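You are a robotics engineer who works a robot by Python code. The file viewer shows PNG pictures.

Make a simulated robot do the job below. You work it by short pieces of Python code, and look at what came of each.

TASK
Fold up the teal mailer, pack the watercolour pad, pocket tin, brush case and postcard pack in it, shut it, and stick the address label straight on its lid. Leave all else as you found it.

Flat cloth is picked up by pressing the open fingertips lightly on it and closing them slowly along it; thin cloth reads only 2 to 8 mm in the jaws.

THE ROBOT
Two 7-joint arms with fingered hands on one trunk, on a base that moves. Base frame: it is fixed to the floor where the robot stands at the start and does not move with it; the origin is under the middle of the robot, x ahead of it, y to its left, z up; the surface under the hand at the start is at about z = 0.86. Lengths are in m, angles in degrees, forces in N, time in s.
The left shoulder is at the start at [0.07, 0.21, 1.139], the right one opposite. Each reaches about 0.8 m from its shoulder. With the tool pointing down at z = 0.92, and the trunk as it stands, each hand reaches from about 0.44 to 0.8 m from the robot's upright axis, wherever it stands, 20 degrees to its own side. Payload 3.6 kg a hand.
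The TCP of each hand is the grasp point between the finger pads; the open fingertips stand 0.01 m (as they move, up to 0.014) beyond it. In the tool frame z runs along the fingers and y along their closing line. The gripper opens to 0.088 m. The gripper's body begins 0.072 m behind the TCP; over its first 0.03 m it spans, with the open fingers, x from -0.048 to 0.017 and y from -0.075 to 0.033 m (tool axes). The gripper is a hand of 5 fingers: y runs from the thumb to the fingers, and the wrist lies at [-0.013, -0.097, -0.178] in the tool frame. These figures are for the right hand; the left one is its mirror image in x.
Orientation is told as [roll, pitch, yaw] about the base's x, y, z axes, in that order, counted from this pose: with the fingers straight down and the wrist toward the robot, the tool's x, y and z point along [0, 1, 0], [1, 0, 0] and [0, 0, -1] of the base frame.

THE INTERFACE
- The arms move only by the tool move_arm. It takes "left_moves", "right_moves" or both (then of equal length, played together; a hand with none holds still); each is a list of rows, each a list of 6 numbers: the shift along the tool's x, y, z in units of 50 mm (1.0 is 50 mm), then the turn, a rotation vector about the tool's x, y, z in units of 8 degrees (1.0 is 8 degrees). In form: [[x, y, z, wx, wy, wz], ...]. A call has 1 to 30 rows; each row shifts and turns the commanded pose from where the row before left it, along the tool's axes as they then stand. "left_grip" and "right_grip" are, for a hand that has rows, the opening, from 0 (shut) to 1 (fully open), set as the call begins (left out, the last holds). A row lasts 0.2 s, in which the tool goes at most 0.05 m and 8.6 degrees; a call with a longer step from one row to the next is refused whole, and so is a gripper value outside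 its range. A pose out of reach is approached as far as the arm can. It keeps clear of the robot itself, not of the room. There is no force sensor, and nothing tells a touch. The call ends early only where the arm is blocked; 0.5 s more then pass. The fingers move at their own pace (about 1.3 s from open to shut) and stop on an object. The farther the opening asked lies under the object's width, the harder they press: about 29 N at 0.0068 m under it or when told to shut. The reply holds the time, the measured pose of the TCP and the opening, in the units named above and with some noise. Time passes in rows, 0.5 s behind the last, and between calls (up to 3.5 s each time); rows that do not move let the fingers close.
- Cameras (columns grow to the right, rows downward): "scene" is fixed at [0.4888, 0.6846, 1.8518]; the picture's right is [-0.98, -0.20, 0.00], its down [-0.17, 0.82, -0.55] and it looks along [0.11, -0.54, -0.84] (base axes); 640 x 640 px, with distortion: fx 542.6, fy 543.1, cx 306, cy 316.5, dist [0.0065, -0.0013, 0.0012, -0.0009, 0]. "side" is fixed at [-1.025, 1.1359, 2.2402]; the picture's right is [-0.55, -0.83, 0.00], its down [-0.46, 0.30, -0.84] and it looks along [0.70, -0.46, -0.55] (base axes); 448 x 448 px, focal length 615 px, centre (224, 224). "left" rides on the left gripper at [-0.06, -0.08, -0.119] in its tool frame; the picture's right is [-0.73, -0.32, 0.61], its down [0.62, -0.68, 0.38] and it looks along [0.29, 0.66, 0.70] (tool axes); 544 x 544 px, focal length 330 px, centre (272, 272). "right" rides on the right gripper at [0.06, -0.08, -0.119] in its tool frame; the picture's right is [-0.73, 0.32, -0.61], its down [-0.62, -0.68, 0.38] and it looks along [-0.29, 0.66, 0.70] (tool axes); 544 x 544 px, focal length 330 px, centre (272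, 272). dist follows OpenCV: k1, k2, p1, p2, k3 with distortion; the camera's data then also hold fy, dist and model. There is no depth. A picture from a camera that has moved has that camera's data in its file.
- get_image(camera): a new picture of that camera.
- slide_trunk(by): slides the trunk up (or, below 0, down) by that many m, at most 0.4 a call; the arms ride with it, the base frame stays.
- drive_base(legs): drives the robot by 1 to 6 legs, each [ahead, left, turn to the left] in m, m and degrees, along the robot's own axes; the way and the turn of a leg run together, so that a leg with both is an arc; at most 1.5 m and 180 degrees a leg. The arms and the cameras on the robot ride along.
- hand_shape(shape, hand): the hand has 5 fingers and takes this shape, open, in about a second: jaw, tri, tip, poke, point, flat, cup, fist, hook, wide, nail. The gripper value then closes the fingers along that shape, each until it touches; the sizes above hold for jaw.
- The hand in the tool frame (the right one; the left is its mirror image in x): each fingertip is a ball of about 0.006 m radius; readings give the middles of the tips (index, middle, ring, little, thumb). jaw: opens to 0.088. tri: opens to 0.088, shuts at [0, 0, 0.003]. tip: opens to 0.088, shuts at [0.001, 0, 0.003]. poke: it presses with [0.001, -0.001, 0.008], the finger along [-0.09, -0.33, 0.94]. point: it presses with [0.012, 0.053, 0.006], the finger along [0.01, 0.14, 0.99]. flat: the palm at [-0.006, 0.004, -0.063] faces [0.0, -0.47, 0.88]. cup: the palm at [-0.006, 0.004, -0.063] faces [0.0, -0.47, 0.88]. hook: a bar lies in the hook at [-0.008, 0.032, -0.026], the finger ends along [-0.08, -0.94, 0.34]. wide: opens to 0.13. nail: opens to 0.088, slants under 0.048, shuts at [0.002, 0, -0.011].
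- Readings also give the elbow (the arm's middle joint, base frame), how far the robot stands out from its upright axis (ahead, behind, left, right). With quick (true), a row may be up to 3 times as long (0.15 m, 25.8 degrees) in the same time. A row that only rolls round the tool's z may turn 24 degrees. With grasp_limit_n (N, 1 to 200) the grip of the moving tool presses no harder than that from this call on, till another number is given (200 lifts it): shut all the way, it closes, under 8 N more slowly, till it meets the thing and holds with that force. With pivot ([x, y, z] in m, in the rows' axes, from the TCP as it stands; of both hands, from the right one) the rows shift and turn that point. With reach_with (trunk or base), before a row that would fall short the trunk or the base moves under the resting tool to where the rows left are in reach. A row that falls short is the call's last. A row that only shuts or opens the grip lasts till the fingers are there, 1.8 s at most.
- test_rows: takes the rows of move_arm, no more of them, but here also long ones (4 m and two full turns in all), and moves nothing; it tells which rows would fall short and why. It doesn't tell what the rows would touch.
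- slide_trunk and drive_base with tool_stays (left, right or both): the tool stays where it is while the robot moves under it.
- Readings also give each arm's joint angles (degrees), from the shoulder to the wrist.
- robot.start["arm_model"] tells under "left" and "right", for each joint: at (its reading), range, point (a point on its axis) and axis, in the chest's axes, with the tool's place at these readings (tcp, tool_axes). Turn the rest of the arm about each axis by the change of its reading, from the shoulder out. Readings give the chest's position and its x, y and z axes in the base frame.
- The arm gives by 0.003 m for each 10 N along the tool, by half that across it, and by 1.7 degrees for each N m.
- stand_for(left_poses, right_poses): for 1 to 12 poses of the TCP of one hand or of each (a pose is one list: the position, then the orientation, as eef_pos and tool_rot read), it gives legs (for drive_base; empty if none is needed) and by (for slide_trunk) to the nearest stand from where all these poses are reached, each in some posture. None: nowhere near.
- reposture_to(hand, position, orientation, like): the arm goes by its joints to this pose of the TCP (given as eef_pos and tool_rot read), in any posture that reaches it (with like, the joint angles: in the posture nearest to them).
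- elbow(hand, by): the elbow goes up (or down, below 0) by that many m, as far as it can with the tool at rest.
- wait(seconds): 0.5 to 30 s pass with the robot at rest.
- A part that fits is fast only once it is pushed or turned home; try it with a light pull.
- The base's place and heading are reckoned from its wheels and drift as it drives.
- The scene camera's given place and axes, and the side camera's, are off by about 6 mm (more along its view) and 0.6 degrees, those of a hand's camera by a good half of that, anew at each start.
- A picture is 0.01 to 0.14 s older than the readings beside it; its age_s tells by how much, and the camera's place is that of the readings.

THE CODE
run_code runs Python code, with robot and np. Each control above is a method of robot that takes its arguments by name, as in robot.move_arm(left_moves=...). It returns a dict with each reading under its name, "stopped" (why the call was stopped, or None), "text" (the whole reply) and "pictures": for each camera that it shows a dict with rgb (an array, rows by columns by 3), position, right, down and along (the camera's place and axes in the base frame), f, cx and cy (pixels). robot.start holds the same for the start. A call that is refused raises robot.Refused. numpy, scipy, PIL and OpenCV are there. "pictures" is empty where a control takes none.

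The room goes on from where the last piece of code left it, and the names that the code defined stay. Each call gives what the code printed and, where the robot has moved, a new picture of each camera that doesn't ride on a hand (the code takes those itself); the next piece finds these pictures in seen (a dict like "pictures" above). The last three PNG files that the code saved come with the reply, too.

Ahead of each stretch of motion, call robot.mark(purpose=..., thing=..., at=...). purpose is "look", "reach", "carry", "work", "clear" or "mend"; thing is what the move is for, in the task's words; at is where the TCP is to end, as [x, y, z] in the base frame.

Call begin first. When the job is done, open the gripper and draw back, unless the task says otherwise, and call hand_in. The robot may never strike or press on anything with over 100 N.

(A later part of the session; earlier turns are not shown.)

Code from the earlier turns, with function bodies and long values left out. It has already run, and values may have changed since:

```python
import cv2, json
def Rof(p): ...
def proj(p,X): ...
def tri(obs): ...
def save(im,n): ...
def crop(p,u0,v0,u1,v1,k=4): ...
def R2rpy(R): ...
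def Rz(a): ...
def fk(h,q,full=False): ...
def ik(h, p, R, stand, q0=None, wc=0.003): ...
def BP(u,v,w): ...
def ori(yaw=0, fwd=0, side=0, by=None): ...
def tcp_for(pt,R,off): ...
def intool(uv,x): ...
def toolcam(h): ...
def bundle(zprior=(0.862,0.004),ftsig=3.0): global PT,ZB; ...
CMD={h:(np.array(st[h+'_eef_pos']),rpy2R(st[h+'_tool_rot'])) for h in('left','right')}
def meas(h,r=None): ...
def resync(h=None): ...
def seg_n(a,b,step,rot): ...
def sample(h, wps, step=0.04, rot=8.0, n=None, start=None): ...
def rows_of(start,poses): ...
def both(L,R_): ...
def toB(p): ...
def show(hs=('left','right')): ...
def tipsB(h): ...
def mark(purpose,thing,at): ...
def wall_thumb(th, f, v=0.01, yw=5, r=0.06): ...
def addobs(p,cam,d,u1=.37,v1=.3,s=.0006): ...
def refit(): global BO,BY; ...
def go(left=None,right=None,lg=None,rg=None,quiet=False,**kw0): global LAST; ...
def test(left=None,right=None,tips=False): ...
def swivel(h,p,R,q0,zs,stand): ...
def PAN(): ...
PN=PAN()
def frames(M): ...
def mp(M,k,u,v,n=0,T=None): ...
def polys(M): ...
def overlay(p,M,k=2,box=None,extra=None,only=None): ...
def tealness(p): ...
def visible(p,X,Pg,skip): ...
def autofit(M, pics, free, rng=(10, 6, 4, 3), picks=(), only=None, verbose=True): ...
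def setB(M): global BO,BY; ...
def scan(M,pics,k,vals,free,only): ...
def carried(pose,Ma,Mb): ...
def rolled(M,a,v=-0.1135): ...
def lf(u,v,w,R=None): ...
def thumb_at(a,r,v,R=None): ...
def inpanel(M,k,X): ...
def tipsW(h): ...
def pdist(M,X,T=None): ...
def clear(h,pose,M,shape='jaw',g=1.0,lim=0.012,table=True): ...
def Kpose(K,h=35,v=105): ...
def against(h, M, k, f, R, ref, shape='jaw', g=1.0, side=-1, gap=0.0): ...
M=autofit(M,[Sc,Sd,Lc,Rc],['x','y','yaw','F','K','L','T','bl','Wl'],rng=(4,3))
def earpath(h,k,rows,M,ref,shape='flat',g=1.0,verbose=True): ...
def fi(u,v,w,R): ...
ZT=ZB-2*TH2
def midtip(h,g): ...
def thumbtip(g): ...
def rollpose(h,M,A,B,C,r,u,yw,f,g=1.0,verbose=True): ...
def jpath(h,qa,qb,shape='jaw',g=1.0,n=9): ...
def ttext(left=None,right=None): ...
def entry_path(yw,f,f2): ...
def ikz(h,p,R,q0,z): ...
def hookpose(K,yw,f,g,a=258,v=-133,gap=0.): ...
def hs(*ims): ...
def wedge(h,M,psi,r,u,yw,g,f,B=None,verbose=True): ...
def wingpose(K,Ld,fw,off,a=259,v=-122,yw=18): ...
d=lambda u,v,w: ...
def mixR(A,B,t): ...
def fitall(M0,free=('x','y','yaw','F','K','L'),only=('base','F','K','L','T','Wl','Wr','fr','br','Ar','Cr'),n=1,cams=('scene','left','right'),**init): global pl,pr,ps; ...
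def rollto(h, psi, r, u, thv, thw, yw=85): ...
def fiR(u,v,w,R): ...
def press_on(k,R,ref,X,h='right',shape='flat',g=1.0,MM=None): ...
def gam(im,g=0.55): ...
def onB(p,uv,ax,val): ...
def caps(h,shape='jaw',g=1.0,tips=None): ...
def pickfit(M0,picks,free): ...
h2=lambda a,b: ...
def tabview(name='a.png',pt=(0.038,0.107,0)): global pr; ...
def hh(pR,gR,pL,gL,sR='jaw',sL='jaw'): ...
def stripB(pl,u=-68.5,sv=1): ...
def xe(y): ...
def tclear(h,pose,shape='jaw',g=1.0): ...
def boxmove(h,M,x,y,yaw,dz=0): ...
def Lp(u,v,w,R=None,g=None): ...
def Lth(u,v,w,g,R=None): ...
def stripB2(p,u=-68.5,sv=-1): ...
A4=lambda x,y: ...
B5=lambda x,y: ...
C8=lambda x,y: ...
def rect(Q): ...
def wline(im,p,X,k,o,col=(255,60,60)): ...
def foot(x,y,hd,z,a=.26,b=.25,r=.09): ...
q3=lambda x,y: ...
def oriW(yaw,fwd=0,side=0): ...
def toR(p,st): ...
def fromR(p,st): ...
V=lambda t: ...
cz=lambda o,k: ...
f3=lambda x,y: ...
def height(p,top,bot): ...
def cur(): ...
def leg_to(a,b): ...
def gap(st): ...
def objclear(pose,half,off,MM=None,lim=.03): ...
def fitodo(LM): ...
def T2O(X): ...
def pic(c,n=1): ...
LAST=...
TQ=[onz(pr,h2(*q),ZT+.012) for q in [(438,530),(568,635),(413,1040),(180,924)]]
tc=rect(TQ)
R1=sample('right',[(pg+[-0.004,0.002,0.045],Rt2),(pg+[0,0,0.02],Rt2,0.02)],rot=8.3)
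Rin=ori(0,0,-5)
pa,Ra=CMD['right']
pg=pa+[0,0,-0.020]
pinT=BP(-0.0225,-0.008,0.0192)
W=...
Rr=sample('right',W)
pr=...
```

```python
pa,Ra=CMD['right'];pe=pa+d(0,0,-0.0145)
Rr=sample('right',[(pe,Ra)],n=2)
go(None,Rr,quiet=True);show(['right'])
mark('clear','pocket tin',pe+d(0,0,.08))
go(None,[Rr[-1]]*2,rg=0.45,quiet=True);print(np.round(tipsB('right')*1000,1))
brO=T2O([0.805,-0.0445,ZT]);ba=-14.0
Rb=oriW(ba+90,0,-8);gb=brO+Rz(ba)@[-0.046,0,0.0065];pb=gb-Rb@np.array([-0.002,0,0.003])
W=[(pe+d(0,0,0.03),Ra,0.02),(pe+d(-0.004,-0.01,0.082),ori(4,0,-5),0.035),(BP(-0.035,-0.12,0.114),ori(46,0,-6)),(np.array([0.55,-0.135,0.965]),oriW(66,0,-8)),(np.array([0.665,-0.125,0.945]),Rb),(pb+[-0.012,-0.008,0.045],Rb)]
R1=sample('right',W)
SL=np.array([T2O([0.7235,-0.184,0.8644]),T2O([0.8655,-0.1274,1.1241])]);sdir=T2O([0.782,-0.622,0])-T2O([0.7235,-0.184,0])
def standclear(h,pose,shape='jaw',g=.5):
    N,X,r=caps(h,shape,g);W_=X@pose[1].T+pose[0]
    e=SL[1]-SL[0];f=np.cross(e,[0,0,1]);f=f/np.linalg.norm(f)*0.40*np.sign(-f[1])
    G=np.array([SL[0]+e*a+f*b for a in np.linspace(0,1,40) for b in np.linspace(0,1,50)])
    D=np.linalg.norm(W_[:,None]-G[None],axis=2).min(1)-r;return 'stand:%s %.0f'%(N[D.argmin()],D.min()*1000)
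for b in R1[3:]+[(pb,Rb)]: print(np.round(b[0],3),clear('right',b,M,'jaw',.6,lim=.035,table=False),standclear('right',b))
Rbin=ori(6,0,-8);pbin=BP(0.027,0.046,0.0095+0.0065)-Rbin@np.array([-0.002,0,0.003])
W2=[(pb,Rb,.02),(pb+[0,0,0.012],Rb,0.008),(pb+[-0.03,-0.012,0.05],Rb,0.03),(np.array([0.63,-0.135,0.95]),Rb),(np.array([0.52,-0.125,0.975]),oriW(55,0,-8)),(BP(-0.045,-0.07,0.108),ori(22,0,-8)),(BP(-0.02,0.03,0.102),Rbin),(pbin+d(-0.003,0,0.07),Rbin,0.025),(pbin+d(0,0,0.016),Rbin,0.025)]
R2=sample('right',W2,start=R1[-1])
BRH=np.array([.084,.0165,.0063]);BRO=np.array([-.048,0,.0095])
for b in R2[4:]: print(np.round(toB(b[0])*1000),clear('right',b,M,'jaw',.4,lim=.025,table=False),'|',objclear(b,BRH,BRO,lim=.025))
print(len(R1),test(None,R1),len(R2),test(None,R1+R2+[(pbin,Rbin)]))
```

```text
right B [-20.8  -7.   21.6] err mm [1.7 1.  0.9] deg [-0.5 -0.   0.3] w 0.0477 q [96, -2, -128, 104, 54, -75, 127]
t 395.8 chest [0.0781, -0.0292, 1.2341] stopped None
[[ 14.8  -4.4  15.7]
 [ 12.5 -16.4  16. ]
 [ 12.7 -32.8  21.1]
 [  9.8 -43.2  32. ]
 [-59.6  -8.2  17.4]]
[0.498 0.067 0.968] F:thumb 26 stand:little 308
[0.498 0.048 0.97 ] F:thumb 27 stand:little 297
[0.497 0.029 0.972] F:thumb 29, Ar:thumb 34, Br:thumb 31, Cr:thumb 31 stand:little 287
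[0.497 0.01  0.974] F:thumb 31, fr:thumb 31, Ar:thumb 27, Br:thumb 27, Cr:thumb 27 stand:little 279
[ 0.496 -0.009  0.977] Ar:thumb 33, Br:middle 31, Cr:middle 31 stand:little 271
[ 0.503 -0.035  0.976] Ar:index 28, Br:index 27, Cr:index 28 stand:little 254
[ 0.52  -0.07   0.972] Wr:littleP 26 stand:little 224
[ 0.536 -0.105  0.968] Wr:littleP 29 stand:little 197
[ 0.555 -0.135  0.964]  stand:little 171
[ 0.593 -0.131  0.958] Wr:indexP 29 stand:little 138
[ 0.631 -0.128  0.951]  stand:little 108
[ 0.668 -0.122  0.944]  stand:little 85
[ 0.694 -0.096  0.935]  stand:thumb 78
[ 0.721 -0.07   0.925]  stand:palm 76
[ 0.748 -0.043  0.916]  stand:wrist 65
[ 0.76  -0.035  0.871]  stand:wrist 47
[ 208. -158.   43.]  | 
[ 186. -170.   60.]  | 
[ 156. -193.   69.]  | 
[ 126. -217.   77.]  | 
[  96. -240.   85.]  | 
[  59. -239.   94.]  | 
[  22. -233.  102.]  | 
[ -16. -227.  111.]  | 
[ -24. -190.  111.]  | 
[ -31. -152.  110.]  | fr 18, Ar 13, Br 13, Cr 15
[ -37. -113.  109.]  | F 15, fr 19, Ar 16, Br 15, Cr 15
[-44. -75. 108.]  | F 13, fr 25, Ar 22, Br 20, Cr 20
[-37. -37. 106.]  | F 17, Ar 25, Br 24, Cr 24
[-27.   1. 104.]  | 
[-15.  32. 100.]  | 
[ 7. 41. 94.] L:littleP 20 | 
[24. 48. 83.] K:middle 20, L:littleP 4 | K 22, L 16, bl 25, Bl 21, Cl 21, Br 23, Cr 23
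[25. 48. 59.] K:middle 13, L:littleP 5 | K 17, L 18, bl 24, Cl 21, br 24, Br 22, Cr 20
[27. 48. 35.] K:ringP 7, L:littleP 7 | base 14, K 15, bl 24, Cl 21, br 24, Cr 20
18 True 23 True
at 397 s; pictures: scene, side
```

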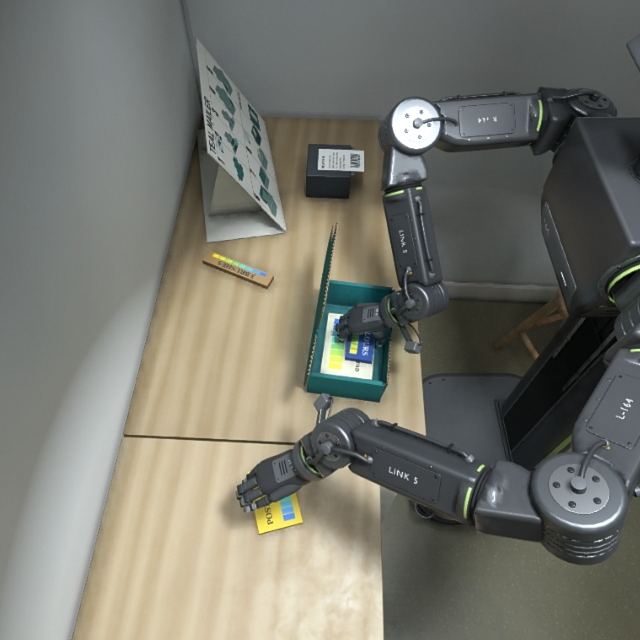

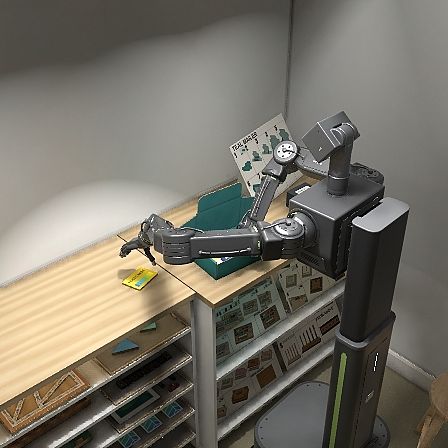

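```python
def objstand(pose,half,off):
    g_=np.array([[a,b,c] for a in np.linspace(-1,1,15) for b in (-1,0,1) for c in(-1,1)])*half+off
    W_=g_@pose[1].T+pose[0];e=SL[1]-SL[0];f=np.cross(e,[0,0,1]);f=f/np.linalg.norm(f)*0.40*np.sign(-f[1])
    G=np.array([SL[0]+e*a+f*b for a in np.linspace(0,1,60) for b in np.linspace(0,1,50)]);return np.linalg.norm(W_[:,None]-G[None],axis=2).min()*1000
mark('reach','brush case',pb)
go(None,R1,quiet=True);show(['right']);print(np.round(LAST['right_elbow'],3))
pr=pic('right',2);ps=pic('scene',2)
BRo=[brO+Rz(ba)@[a*.084,b*.0165,.0125] for a,b in[(-1,-1),(1,-1),(1,1),(-1,1)]]
save(overlay(pr,M,2,extra=BRo+list(tipsW('right'))),'c.png');save(overlay(ps,M,4,(280,210,420,410)),'a.png')
```

```text
right B [ 216.2 -159.6   51.3] err mm [ 1.3 -0.6 -1.1] deg [-0.3 -0.   0.1] w 0.0579 q [83, 31, -106, 60, 119, -37, -52]
t 402.1 chest [0.0805, -0.0298, 1.2329] stopped None
[ 0.486 -0.295  1.191]
at 402 s; pictures: scene, side, c.png, a.png
```

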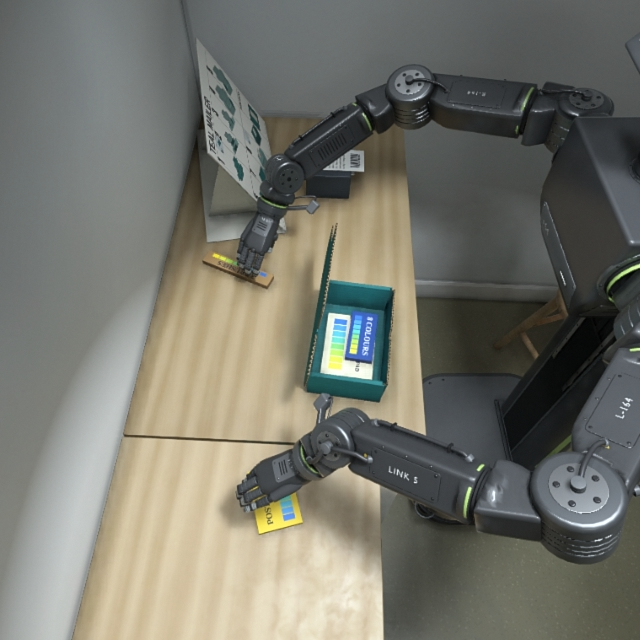

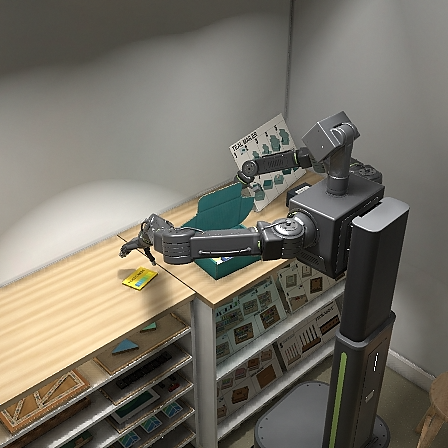

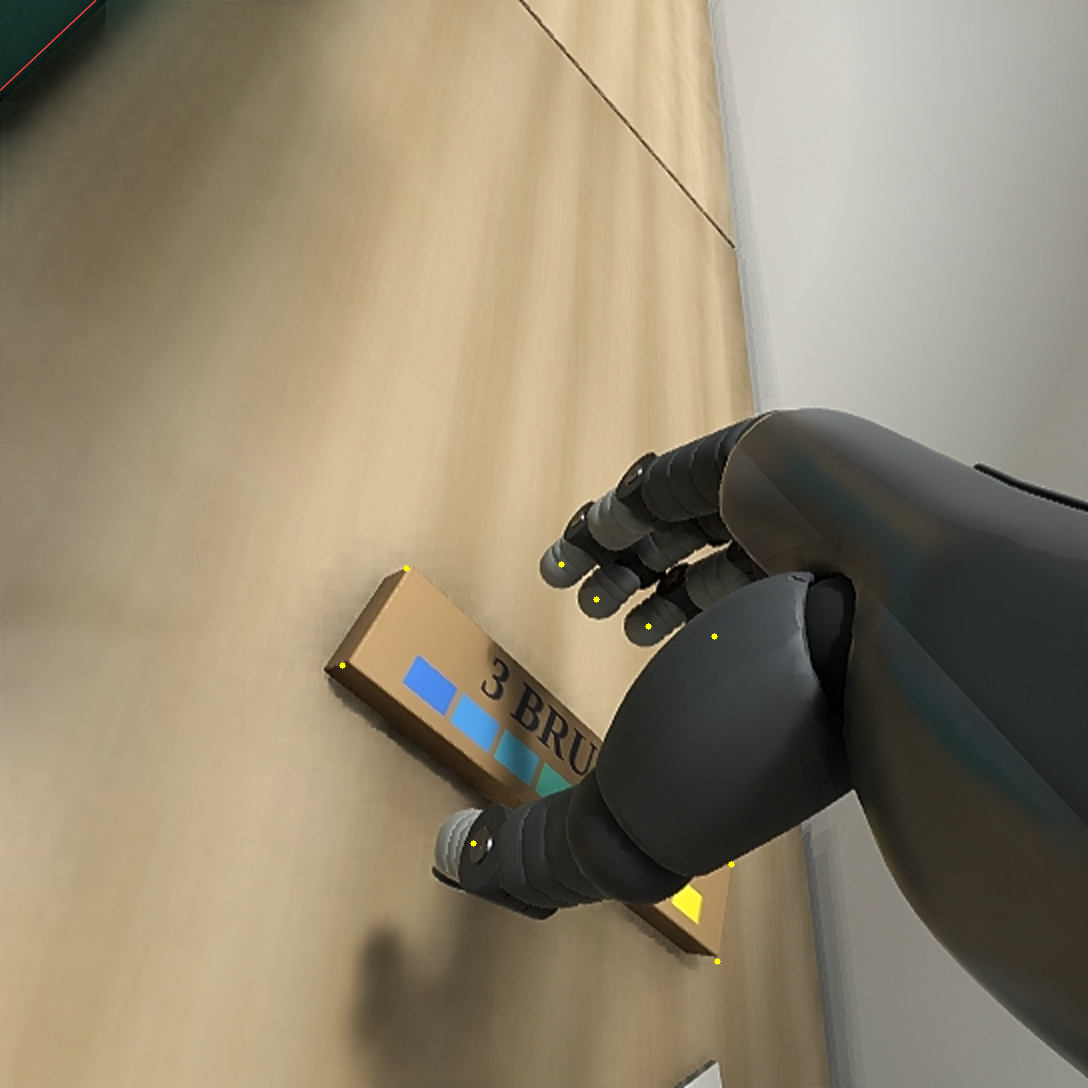

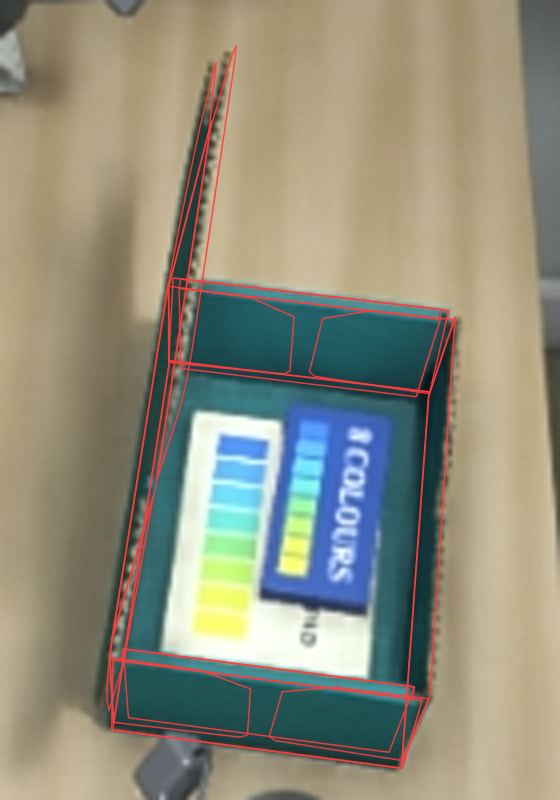

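```python
gb=brO+Rz(ba)@[-0.044,0.001,0.0072];pb=gb-Rb@np.array([-0.002,0,0.003])
Rr=sample('right',[(pb+[0,0,0.018],Rb,0.025),(pb,Rb,0.012)])
if test(None,Rr):
    go(None,Rr,quiet=True)
    go(None,[Rr[-1]]*2,rg=0.08,quiet=True,grasp_limit_n=18);show(['right']);print(np.round((tipsW('right')-brO)@Rz(ba)*1000,1))
    if 0.022<LAST['right_width']<0.04:
        mark('carry','brush case',pbin)
        go(None,sample('right',[(pb+[0,0,0.012],Rb,0.008),(pb+[-0.022,0.002,0.04],Rz(3)@Rb,0.025)]),quiet=True);show(['right'])
pr=pic('right',2);save(crop(pr,0,0,544,544,2),'c.png')
BRO=Rb.T@(brO+[0,0,.0063]-pb);print(BRO)
Rflat=Rb.T@oriW(ba+90)
def bpose(b): return (b[0]+b[1]@BRO,b[1]@Rflat)
pbin=BP(0.025,0.044,0.0095+0.0072)-Rbin@np.array([-0.002,0,0.003])
W2=[(np.array([0.685,-0.075,0.935]),oriW(86,0,-8)),(np.array([0.625,-0.125,0.955]),oriW(88,0,-8)),(np.array([0.555,-0.125,0.975]),oriW(72,0,-8)),(np.array([0.50,-0.08,0.98]),oriW(45,0,-8)),(BP(-0.04,-0.05,0.112),ori(18,0,-8)),(BP(-0.015,0.032,0.104),Rbin),(pbin+d(-0.004,0,0.068),Rbin,0.025),(pbin+d(0,0,0.016),Rbin,0.025)]
R2=sample('right',W2)
for b in R2: print(np.round(toB(b[0])*1000),clear('right',b,M,'jaw',.4,lim=.025,table=False),'|',objclear(bpose(b),BRH,0*BRO,lim=.025),'| %.0f'%objstand(bpose(b),BRH,0*BRO),standclear('right',b))
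print(test(None,R2+[(pbin,Rbin)]))
```

```text
right B [ 231.7 -150.5    6.9] err mm [ 2.2  0.9 -1.2] deg [-0.2 -0.   0.1] w 0.0261 q [75, 24, -100, 45, 122, -39, -62]
t 404.7 chest [0.08, -0.0297, 1.2329] stopped None
[[-49.7  22.4   5.3]
 [-34.   22.9   7.3]
 [-21.7  21.9  11.8]
 [-10.7  19.4  23. ]
 [-45.3 -17.8   6.9]]
right B [ 208.5 -147.7   47.6] err mm [ 0.8  0.4 -0.5] deg [-0.3  0.1 -0.2] w 0.0242 q [83, 30, -107, 61, 120, -37, -54]
t 405.8 chest [0.0796, -0.0303, 1.2317] stopped None
[-0.04544654 -0.001       0.01001486]
[ 177. -169.   60.]  |  | 89 stand:wrist 87
[ 147. -190.   72.]  |  | 67 stand:thumb 95
[ 117. -212.   82.]  |  | 42 stand:thumb 106
[  86. -233.   92.]  |  | 26 stand:little 126
[  52. -231.  101.]  |  | 52 stand:little 152
[  18. -229.  111.]  |  | 86 stand:little 180
[   3. -216.  113.]  |  | 104 stand:little 195
[ -12. -202.  114.]  |  | 124 stand:little 211
[ -27. -188.  116.]  |  | 146 stand:little 227
[ -36. -162.  116.]  |  | 166 stand:little 244
[ -37. -123.  114.]  |  | 185 stand:little 263
[-39. -85. 113.]  |  | 209 stand:little 286
[-39. -46. 112.]  |  | 236 stand:little 311
[-28.  -9. 108.]  | Ar 22, Br 22, Cr 22 | 254 stand:little 329
[-16.  28. 104.]  | Ar 21, Br 19, Cr 19 | 276 stand:little 349
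[ 3. 39. 96.] L:littleP 23 | Ar 23, Br 17, Cr 17 | 271 stand:little 347
[21. 46. 84.] K:middle 23, L:littleP 7 | K 23, L 22, bl 24, Bl 21, Cl 21, Br 21, Cr 21 | 264 stand:little 342
[23. 46. 60.] K:middle 16, L:littleP 8 | K 21, L 24, bl 24, Bl 24, Cl 21, br 24, Br 24, Cr 21 | 259 stand:little 339
[25. 46. 35.] K:ringP 9, L:littleP 9 | K 18, bl 24, Cl 21, br 24, Cr 21 | 255 stand:little 336
True
at 406 s; pictures: scene, side, c.png
```

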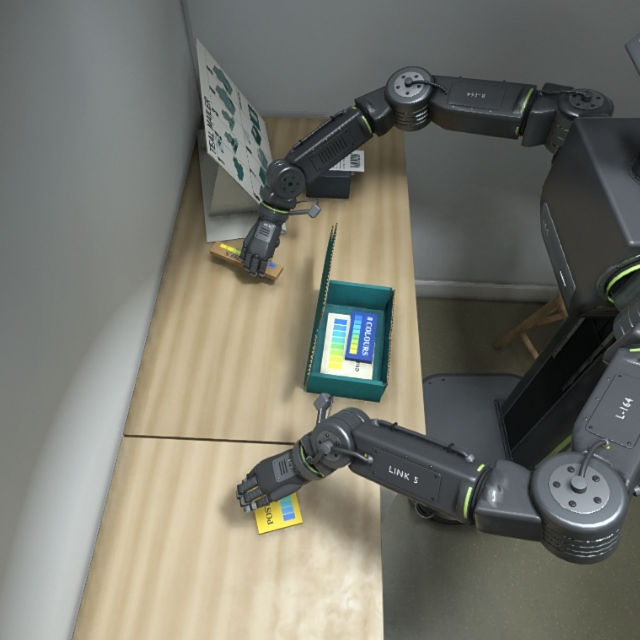

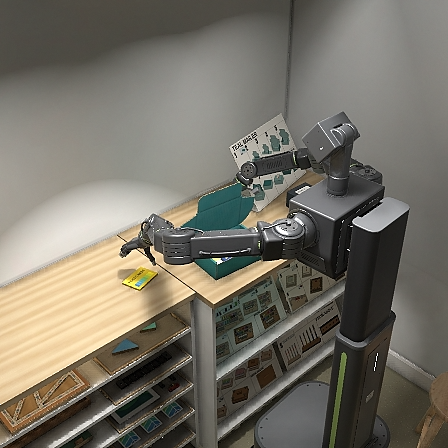

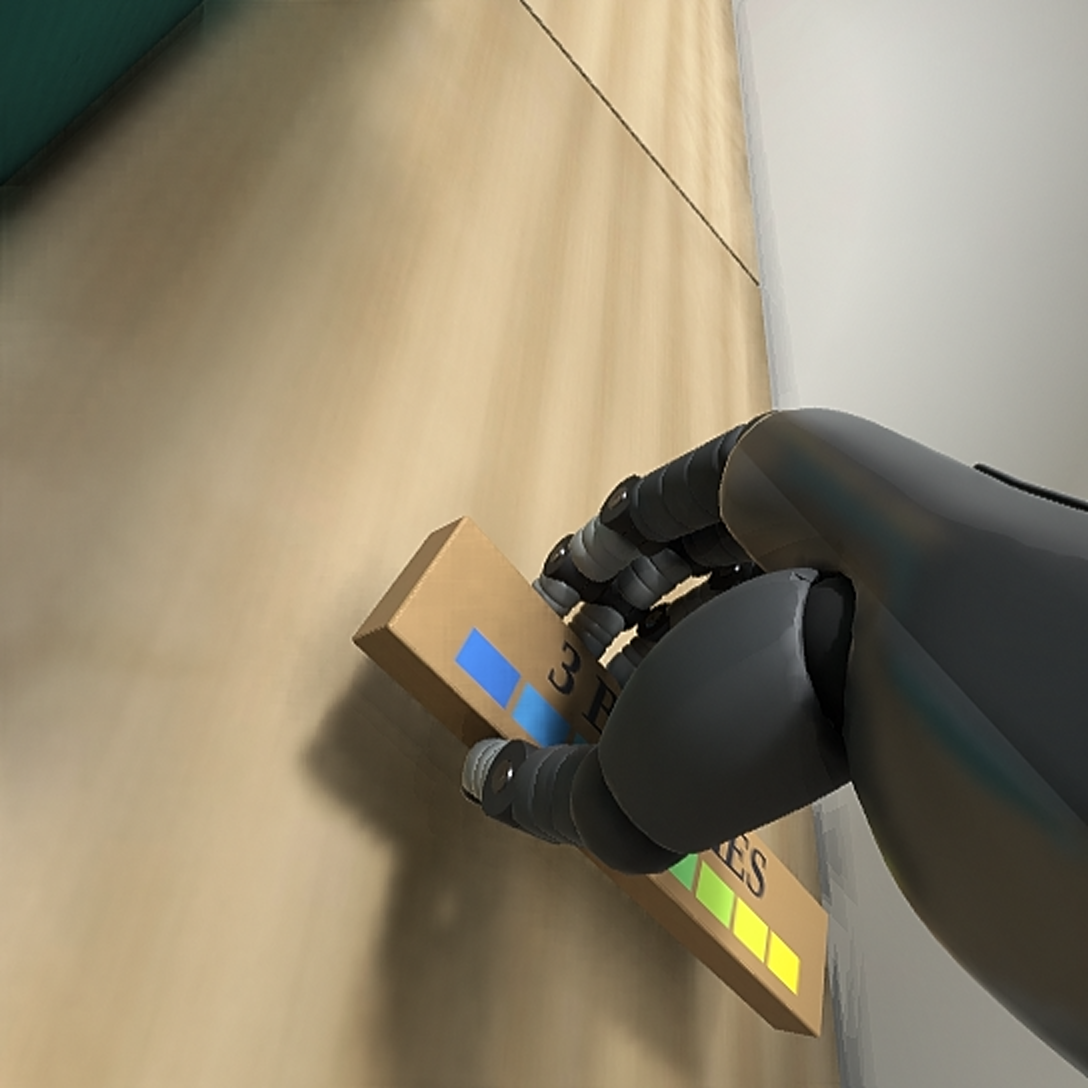

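```python
show(['right','left'])
print(len(R2), pbin, R2rpy(Rbin))
p=pic('scene',1)
print(type(p))
import inspect
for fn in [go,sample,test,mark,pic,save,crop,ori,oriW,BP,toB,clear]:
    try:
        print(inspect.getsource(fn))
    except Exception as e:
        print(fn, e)
```

```text
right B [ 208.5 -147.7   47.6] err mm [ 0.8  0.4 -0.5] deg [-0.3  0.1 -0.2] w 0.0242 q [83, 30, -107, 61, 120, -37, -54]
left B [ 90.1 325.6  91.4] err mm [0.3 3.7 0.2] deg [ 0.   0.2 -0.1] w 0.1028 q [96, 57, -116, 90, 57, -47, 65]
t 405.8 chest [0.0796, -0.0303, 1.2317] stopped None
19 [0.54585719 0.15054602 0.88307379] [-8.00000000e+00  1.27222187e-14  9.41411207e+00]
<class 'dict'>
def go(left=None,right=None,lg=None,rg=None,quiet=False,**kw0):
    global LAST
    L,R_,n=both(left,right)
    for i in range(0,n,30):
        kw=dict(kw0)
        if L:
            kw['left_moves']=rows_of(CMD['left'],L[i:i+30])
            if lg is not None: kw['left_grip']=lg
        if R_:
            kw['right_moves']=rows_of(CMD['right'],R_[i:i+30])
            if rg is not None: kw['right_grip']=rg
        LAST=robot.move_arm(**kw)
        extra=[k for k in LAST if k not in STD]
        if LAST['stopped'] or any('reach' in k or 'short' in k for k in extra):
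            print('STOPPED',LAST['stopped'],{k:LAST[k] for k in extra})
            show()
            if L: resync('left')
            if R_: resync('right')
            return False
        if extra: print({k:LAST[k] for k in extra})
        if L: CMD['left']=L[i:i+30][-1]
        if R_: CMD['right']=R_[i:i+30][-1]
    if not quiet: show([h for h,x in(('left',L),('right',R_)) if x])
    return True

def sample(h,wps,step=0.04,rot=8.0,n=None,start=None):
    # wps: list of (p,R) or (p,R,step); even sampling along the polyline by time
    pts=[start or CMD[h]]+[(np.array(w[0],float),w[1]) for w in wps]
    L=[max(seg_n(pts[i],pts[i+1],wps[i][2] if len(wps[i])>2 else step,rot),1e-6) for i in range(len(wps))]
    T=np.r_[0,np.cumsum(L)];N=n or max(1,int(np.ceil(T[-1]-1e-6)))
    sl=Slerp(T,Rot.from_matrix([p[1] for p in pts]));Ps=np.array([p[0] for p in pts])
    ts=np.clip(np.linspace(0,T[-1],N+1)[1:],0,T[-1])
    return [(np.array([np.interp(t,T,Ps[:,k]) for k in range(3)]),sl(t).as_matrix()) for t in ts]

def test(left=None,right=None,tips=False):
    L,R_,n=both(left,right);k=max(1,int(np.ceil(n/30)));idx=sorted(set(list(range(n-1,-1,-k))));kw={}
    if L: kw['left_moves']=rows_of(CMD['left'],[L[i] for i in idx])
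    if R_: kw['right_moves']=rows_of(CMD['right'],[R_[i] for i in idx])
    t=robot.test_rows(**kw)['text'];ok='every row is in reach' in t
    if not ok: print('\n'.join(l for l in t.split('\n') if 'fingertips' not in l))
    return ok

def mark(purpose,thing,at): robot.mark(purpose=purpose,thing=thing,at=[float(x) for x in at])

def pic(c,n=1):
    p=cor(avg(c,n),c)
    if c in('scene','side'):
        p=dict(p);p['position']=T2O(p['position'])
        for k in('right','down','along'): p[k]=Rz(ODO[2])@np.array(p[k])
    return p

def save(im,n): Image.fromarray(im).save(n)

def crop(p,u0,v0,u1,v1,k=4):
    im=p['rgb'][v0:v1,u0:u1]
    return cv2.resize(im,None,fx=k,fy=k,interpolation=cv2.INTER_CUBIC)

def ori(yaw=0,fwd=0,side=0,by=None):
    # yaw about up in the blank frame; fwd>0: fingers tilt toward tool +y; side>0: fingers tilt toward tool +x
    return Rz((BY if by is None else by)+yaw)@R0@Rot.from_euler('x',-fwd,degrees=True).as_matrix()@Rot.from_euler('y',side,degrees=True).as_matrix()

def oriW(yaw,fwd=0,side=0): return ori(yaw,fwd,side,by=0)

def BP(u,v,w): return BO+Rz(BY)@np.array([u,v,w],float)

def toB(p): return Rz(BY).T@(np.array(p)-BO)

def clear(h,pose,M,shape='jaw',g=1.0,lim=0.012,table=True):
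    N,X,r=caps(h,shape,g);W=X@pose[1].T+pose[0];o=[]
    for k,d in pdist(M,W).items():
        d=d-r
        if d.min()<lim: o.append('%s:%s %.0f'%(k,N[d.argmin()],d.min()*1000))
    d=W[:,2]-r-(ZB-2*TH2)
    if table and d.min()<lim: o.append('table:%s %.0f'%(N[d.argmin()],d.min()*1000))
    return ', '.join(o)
at 406 s; pictures: none, as the robot has not moved
```

```python
ps=pic('scene',4); pr=pic('right',2); pd=pic('side',4)
c=proj(ps,meas('right')[0]); print(c)
x,y=int(c[0]),int(c[1])
save(crop(ps,max(0,x-110),max(0,y-110),x+110,y+110,4),'a.png')
save(pr['rgb'],'b.png')
save(cv2.resize(ps['rgb'],None,fx=1.6,fy=1.6,interpolation=cv2.INTER_CUBIC),'c.png')
for r in R2: print(np.round(toB(r[0])*1000), np.round(R2rpy(r[1]),1))
```

```text
[263.01238193 267.02235299]
[ 177. -169.   60.] [-8.   0.  82.7]
[ 147. -190.   72.] [-8.   0.  86.1]
[ 117. -212.   82.] [-8.   0.  87.1]
[  86. -233.   92.] [-8.   0.  87.7]
[  52. -231.  101.] [-8.  0. 80.]
[  18. -229.  111.] [-8.   0.  72.2]
[   3. -216.  113.] [-8.   0.  64.5]
[ -12. -202.  114.] [-8.   0.  56.7]
[ -27. -188.  116.] [-8.  0. 49.]
[ -36. -162.  116.] [-8.   0.  41.6]
[ -37. -123.  114.] [-8.   0.  34.6]
[-39. -85. 113.] [-8.   0.  27.7]
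[-39. -46. 112.] [-8.   0.  20.9]
[-28.  -9. 108.] [-8.  -0.  15.4]
[-16.  28. 104.] [-8.  0. 10.]
[ 3. 39. 96.] [-8.   0.   9.4]
[21. 46. 84.] [-8.   0.   9.4]
[23. 46. 60.] [-8.   0.   9.4]
[25. 46. 35.] [-8.   0.   9.4]
at 406 s; pictures: a.png, b.png, c.png
```

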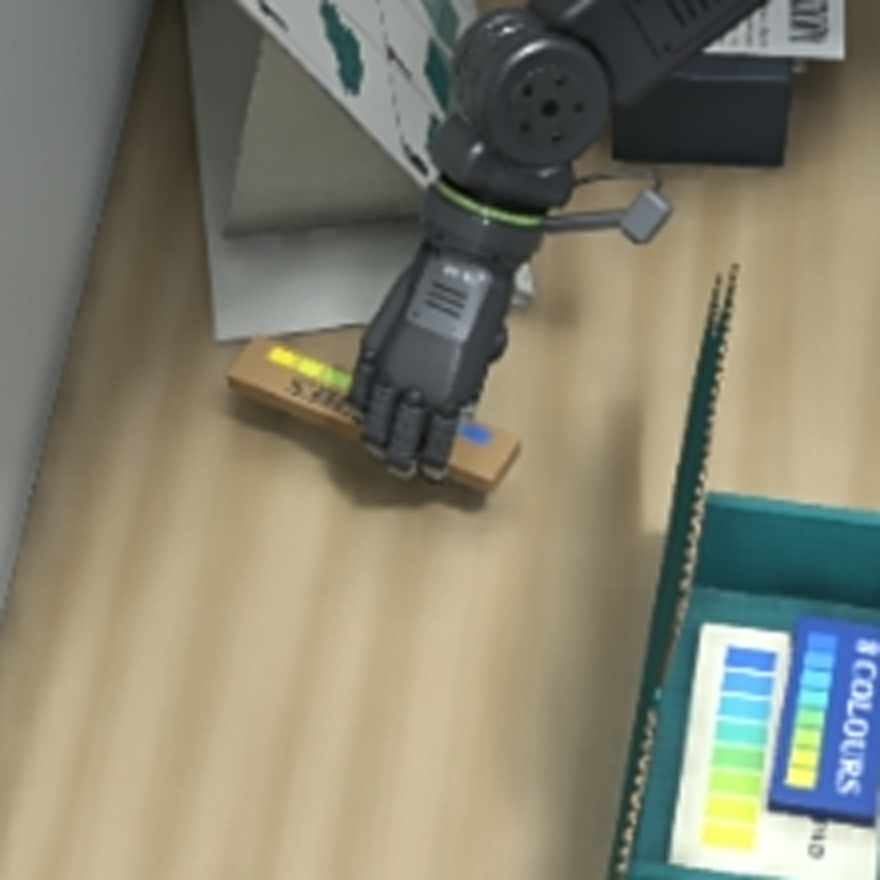

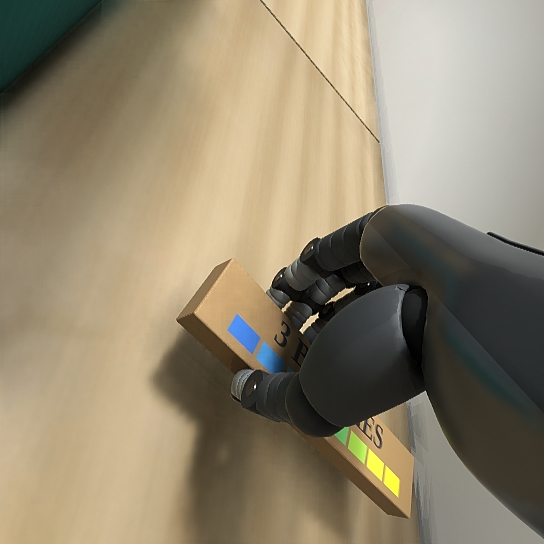

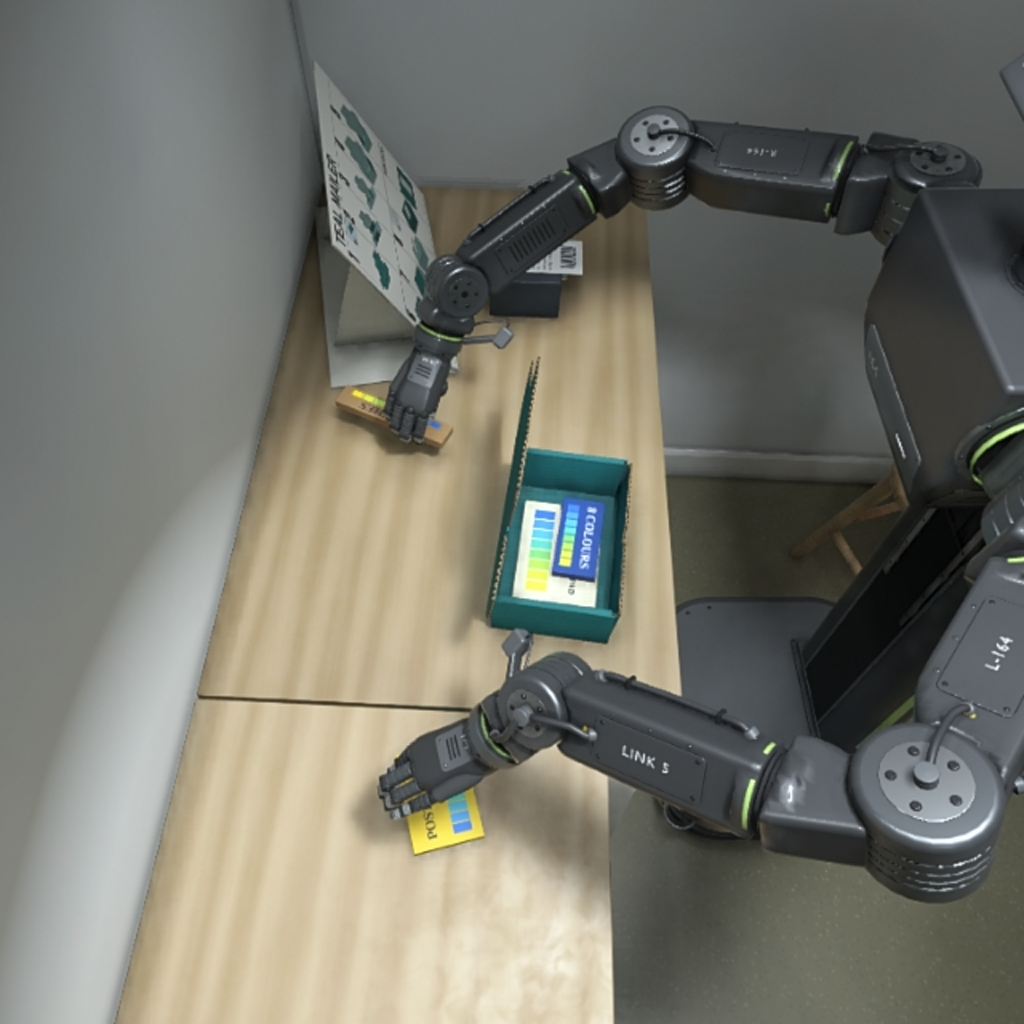

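```python
save(crop(pr,160,240,440,530,3),'a.png')
save(crop(ps,200,230,300,290,9),'b.png')
print(x-110,y-110)
```

```text
153 157
at 406 s; pictures: a.png, b.png
```

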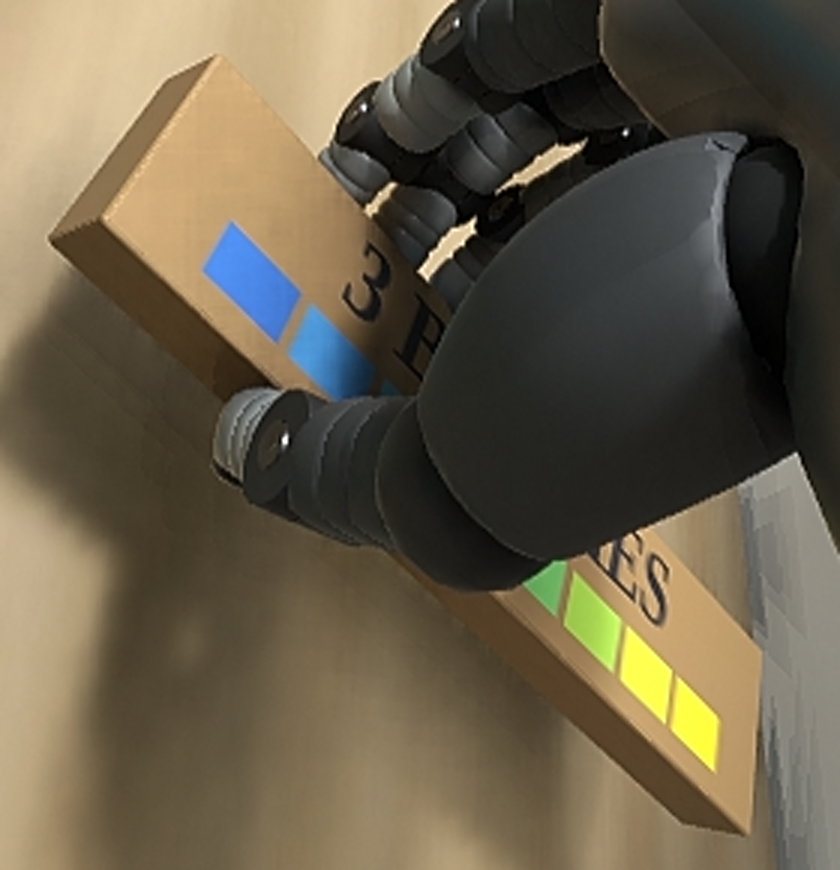

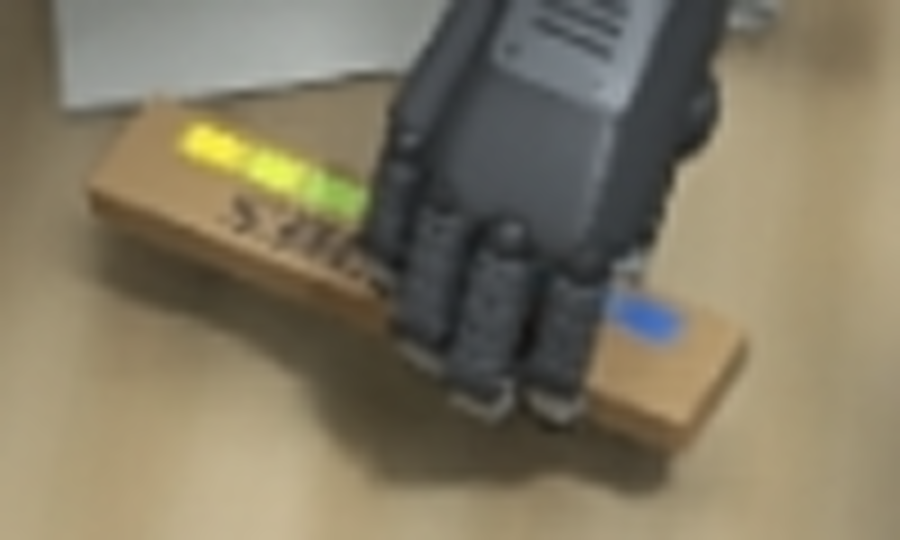

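```python
A=[(220,55),(103,218),(762,655),(750,833)]
S=[(686,428),(746,340),(88,186),(152,98)]
BC=[]
for a,s in zip(A,S):
    X,e=tri([(pr,np.array([160+(a[0]+.5)/3-.5,240+(a[1]+.5)/3-.5])),(ps,np.array([200+(s[0]+.5)/9-.5,230+(s[1]+.5)/9-.5]))])
    BC.append(X);print(np.round(toB(X)*1000),e)
BC=np.array(BC)
pT,RT=meas('right')
BCt=(BC-pT)@RT
print(np.round(BCt*1000))
print('at pbin',np.round([toB(pbin+Rbin@x)*1000 for x in BCt]))
print(BRO, R2rpy(Rflat) if Rflat.shape==(3,3) else Rflat)
for r in R2:
    W_=np.array([BCt[0]*a*b+BCt[1]*a*(1-b)+BCt[2]*(1-a)*b+BCt[3]*(1-a)*(1-b)+np.array([0,0,c]) for a in np.linspace(0,1,15) for b in (0,.5,1) for c in (0,.0125)])@r[1].T+r[0]
    print(np.round(toB(r[0])*1000),', '.join('%s %.0f'%(k,v.min()*1000) for k,v in pdist(M,W_).items() if v.min()<.03),'|',clear('right',r,M,'jaw',0.35,0.02))
```

```text
[ 177. -123.   51.] [array([-2.5, -1.6]), array([-0.5, -0.3])]
[ 167. -152.   49.] [array([-3.4, -2. ]), array([-0.6, -0.3])]
[ 335. -175.   50.] [array([0.5, 0.4]), array([0. , 0.1])]
[ 326. -205.   50.] [array([1.1, 1.2]), array([0.1, 0.3])]
[[  36.   16.   -8.]
 [  38.  -15.   -7.]
 [-129.    6.   16.]
 [-127.  -26.   15.]]
at pbin [[ 37.  85.  22.]
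 [  6.  83.  21.]
 [ 44. -82.  22.]
 [ 13. -84.  22.]]
[-0.04544654 -0.001       0.01001486] [-172.    0.   90.]
[ 177. -169.   60.]  | 
[ 147. -190.   72.]  | 
[ 117. -212.   82.]  | 
[  86. -233.   92.]  | 
[  52. -231.  101.]  | 
[  18. -229.  111.]  | 
[   3. -216.  113.]  | 
[ -12. -202.  114.]  | 
[ -27. -188.  116.]  | 
[ -36. -162.  116.]  | 
[ -37. -123.  114.] F 29, Ar 28, Br 28, Cr 28 | 
[-39. -85. 113.] F 29, Ar 27, Br 27, Cr 27 | 
[-39. -46. 112.] F 28, fr 30, Ar 26, Br 26, Cr 26 | 
[-28.  -9. 108.] fr 27, Ar 22, Br 22, Cr 22 | 
[-16.  28. 104.] fr 25, Ar 21, Br 19, Cr 19 | 
[ 3. 39. 96.] br 26, fr 29, Ar 23, Br 17, Cr 17 | 
[21. 46. 84.] bl 26, Al 29, Bl 23, Cl 23, br 25, Ar 27, Br 20, Cr 20 | L:littleP 7
[23. 46. 60.] bl 24, fl 29, Al 27, Bl 24, Cl 21, br 24, fr 30, Ar 27, Br 25, Cr 20 | K:middle 17, L:littleP 8
[25. 46. 35.] base 24, K 28, bl 24, fl 29, Al 27, Cl 21, br 24, Ar 27, Cr 20 | K:ringP 10, L:littleP 9
at 406 s; pictures: none, as the robot has not moved
```

```python
Rbin=ori(4,0,-8); pbin=BP(0.0265,0.045,0.017)
R2[-1]=(BP(0.0265,0.046,0.035),Rbin); R2[-2]=(BP(0.0245,0.046,0.060),Rbin); R2[-3]=(R2[-3][0],ori(4.5,0,-8))
for r in R2[-3:]: print(clear('right',r,M,'jaw',0.35,0.02))
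if test(None,R2):
    mark('carry','brush case',pbin)
    go(None,R2)
ps=pic('scene',3); pr=pic('right',2)
save(pr['rgb'],'a.png'); save(crop(ps,270,240,430,420,5),'b.png')
```

```text
L:littleP 8
K:middle 16, L:littleP 8
K:middleP 9, L:littleP 9
right B [27.6 45.  32.2] err mm [ 1.1 -1.  -2.8] deg [-0.4  0.   0.2] w 0.0245 q [84, -2, -113, 85, 48, -81, 103]
t 411.1 chest [0.0797, -0.0285, 1.2373] stopped None
at 411 s; pictures: scene, side, a.png, b.png
```

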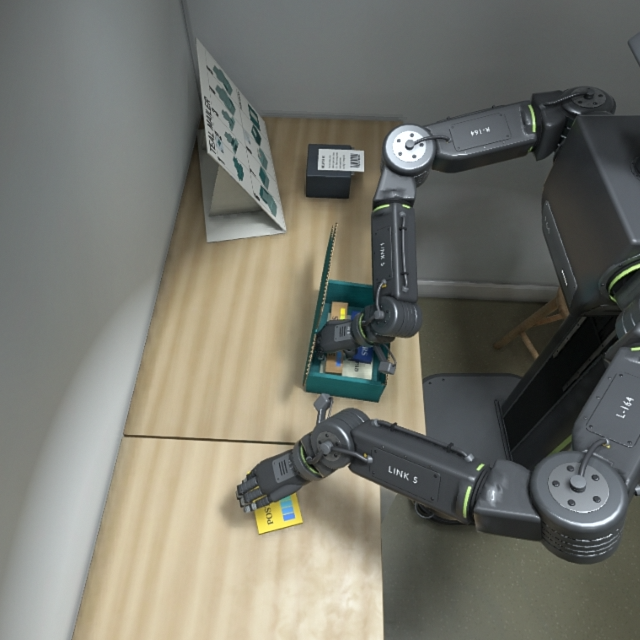

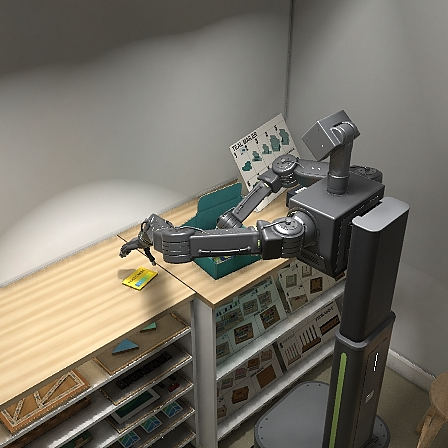

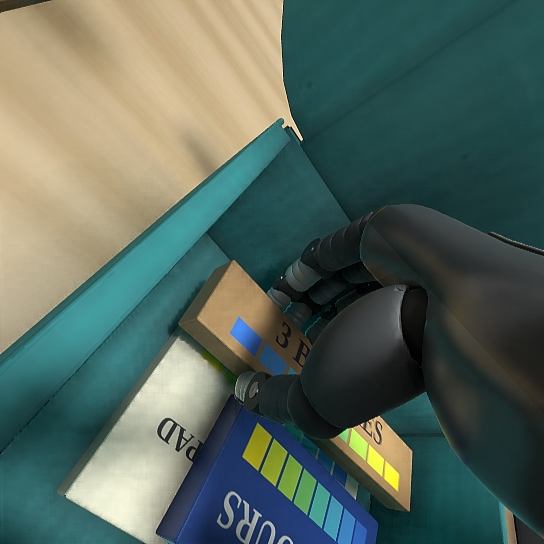

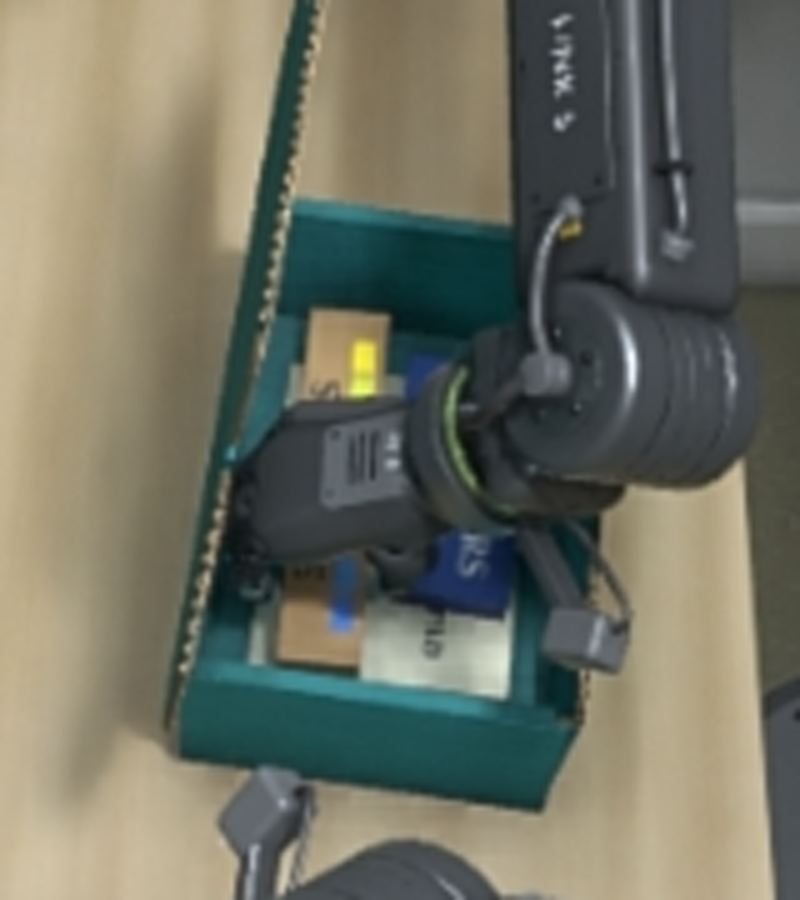

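```python
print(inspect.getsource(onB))
for uv in [(232,396),(378,517),(158,538)]:
    print(np.round(onB(pr,uv,0.0215)*1000) if True else '')
print(tipsB('right'))
pT,RT=meas('right')
print(np.round([toB(pT+RT@x)*1000 for x in BCt]))
```

```text
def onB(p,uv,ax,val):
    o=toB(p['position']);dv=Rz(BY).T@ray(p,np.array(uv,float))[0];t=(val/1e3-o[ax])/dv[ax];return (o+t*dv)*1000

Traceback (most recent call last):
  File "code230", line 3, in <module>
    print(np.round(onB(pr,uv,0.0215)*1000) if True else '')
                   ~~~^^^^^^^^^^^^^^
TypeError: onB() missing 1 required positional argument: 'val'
at 411 s; pictures: none, as the robot has not moved
```

```python
for uv in [(232,396),(378,517),(158,538)]:
    print(np.round(onB(pr,uv,2,21.5)))
print(tipsB('right'))
pT,RT=meas('right')
print(np.round([toB(pT+RT@x)*1000 for x in BCt]))
```

```text
[ 3. 42. 21.]
[  7. -80.  21.]
[-48.  43.  21.]
[[0.04732358 0.05092862 0.02848536]
 [0.04899336 0.03634911 0.02913322]
 [0.04937557 0.02306482 0.03574468]
 [0.04686355 0.01243935 0.04668904]
 [0.00626403 0.04205994 0.03002803]]
[[ 41.  83.  35.]
 [ 10.  83.  34.]
 [ 43. -84.  36.]
 [ 11. -85.  36.]]
at 411 s; pictures: none, as the robot has not moved
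```

```python
pbin=BP(0.0275,0.055,0.0195)
Rr=[(BP(0.0275,0.054,0.031),Rbin),(BP(0.0275,0.055,0.024),Rbin),(pbin,Rbin)]
mark('carry','brush case',pbin)
if test(None,Rr): go(None,Rr)
pr=pic('right',2); save(pr['rgb'],'a.png'); print(tipsB('right'))
for k in ('L','T','wl','wr'):
    pass
print(PN.keys() if isinstance(PN,dict) else PN); print(M)
```

```text
right B [29.3 55.4 21.2] err mm [1.8 0.4 1.7] deg [-0.3 -0.2 -0. ] w 0.0248 q [80, -4, -112, 81, 45, -81, 101]
t 412.0 chest [0.0778, -0.0293, 1.2419] stopped None
[[0.04798903 0.06120695 0.01759466]
 [0.05070202 0.04669682 0.0182239 ]
 [0.05100422 0.03339739 0.02480901]
 [0.04839939 0.02275774 0.03571785]
 [0.00798883 0.05255504 0.01891313]]
dict_keys(['base', 'F', 'K', 'L', 'T', 'Wl', 'bl', 'fl', 'Al', 'Bl', 'Cl', 'Wr', 'br', 'fr', 'Ar', 'Br', 'Cr'])
{'x': np.float64(0.5239141045284101), 'y': np.float64(0.10276954573286341), 'z': np.float64(0.8627813275865941), 'yaw': np.float64(3.414112070294405), 'roll': 0, 'pitch': 0, 'F': np.float64(86.84850705049946), 'K': np.float64(88.09360651568669), 'L': np.float64(8.981375729884327), 'T': np.float64(1.1215576445281676), 'Wl': 0, 'bl': 90, 'fl': 90, 'Al': 90, 'Bl': 89, 'Cl': 91, 'Wr': 0, 'br': 90, 'fr': 90, 'Ar': 90, 'Br': 89, 'Cr': 91}
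at 412 s; pictures: scene, side, a.png
```

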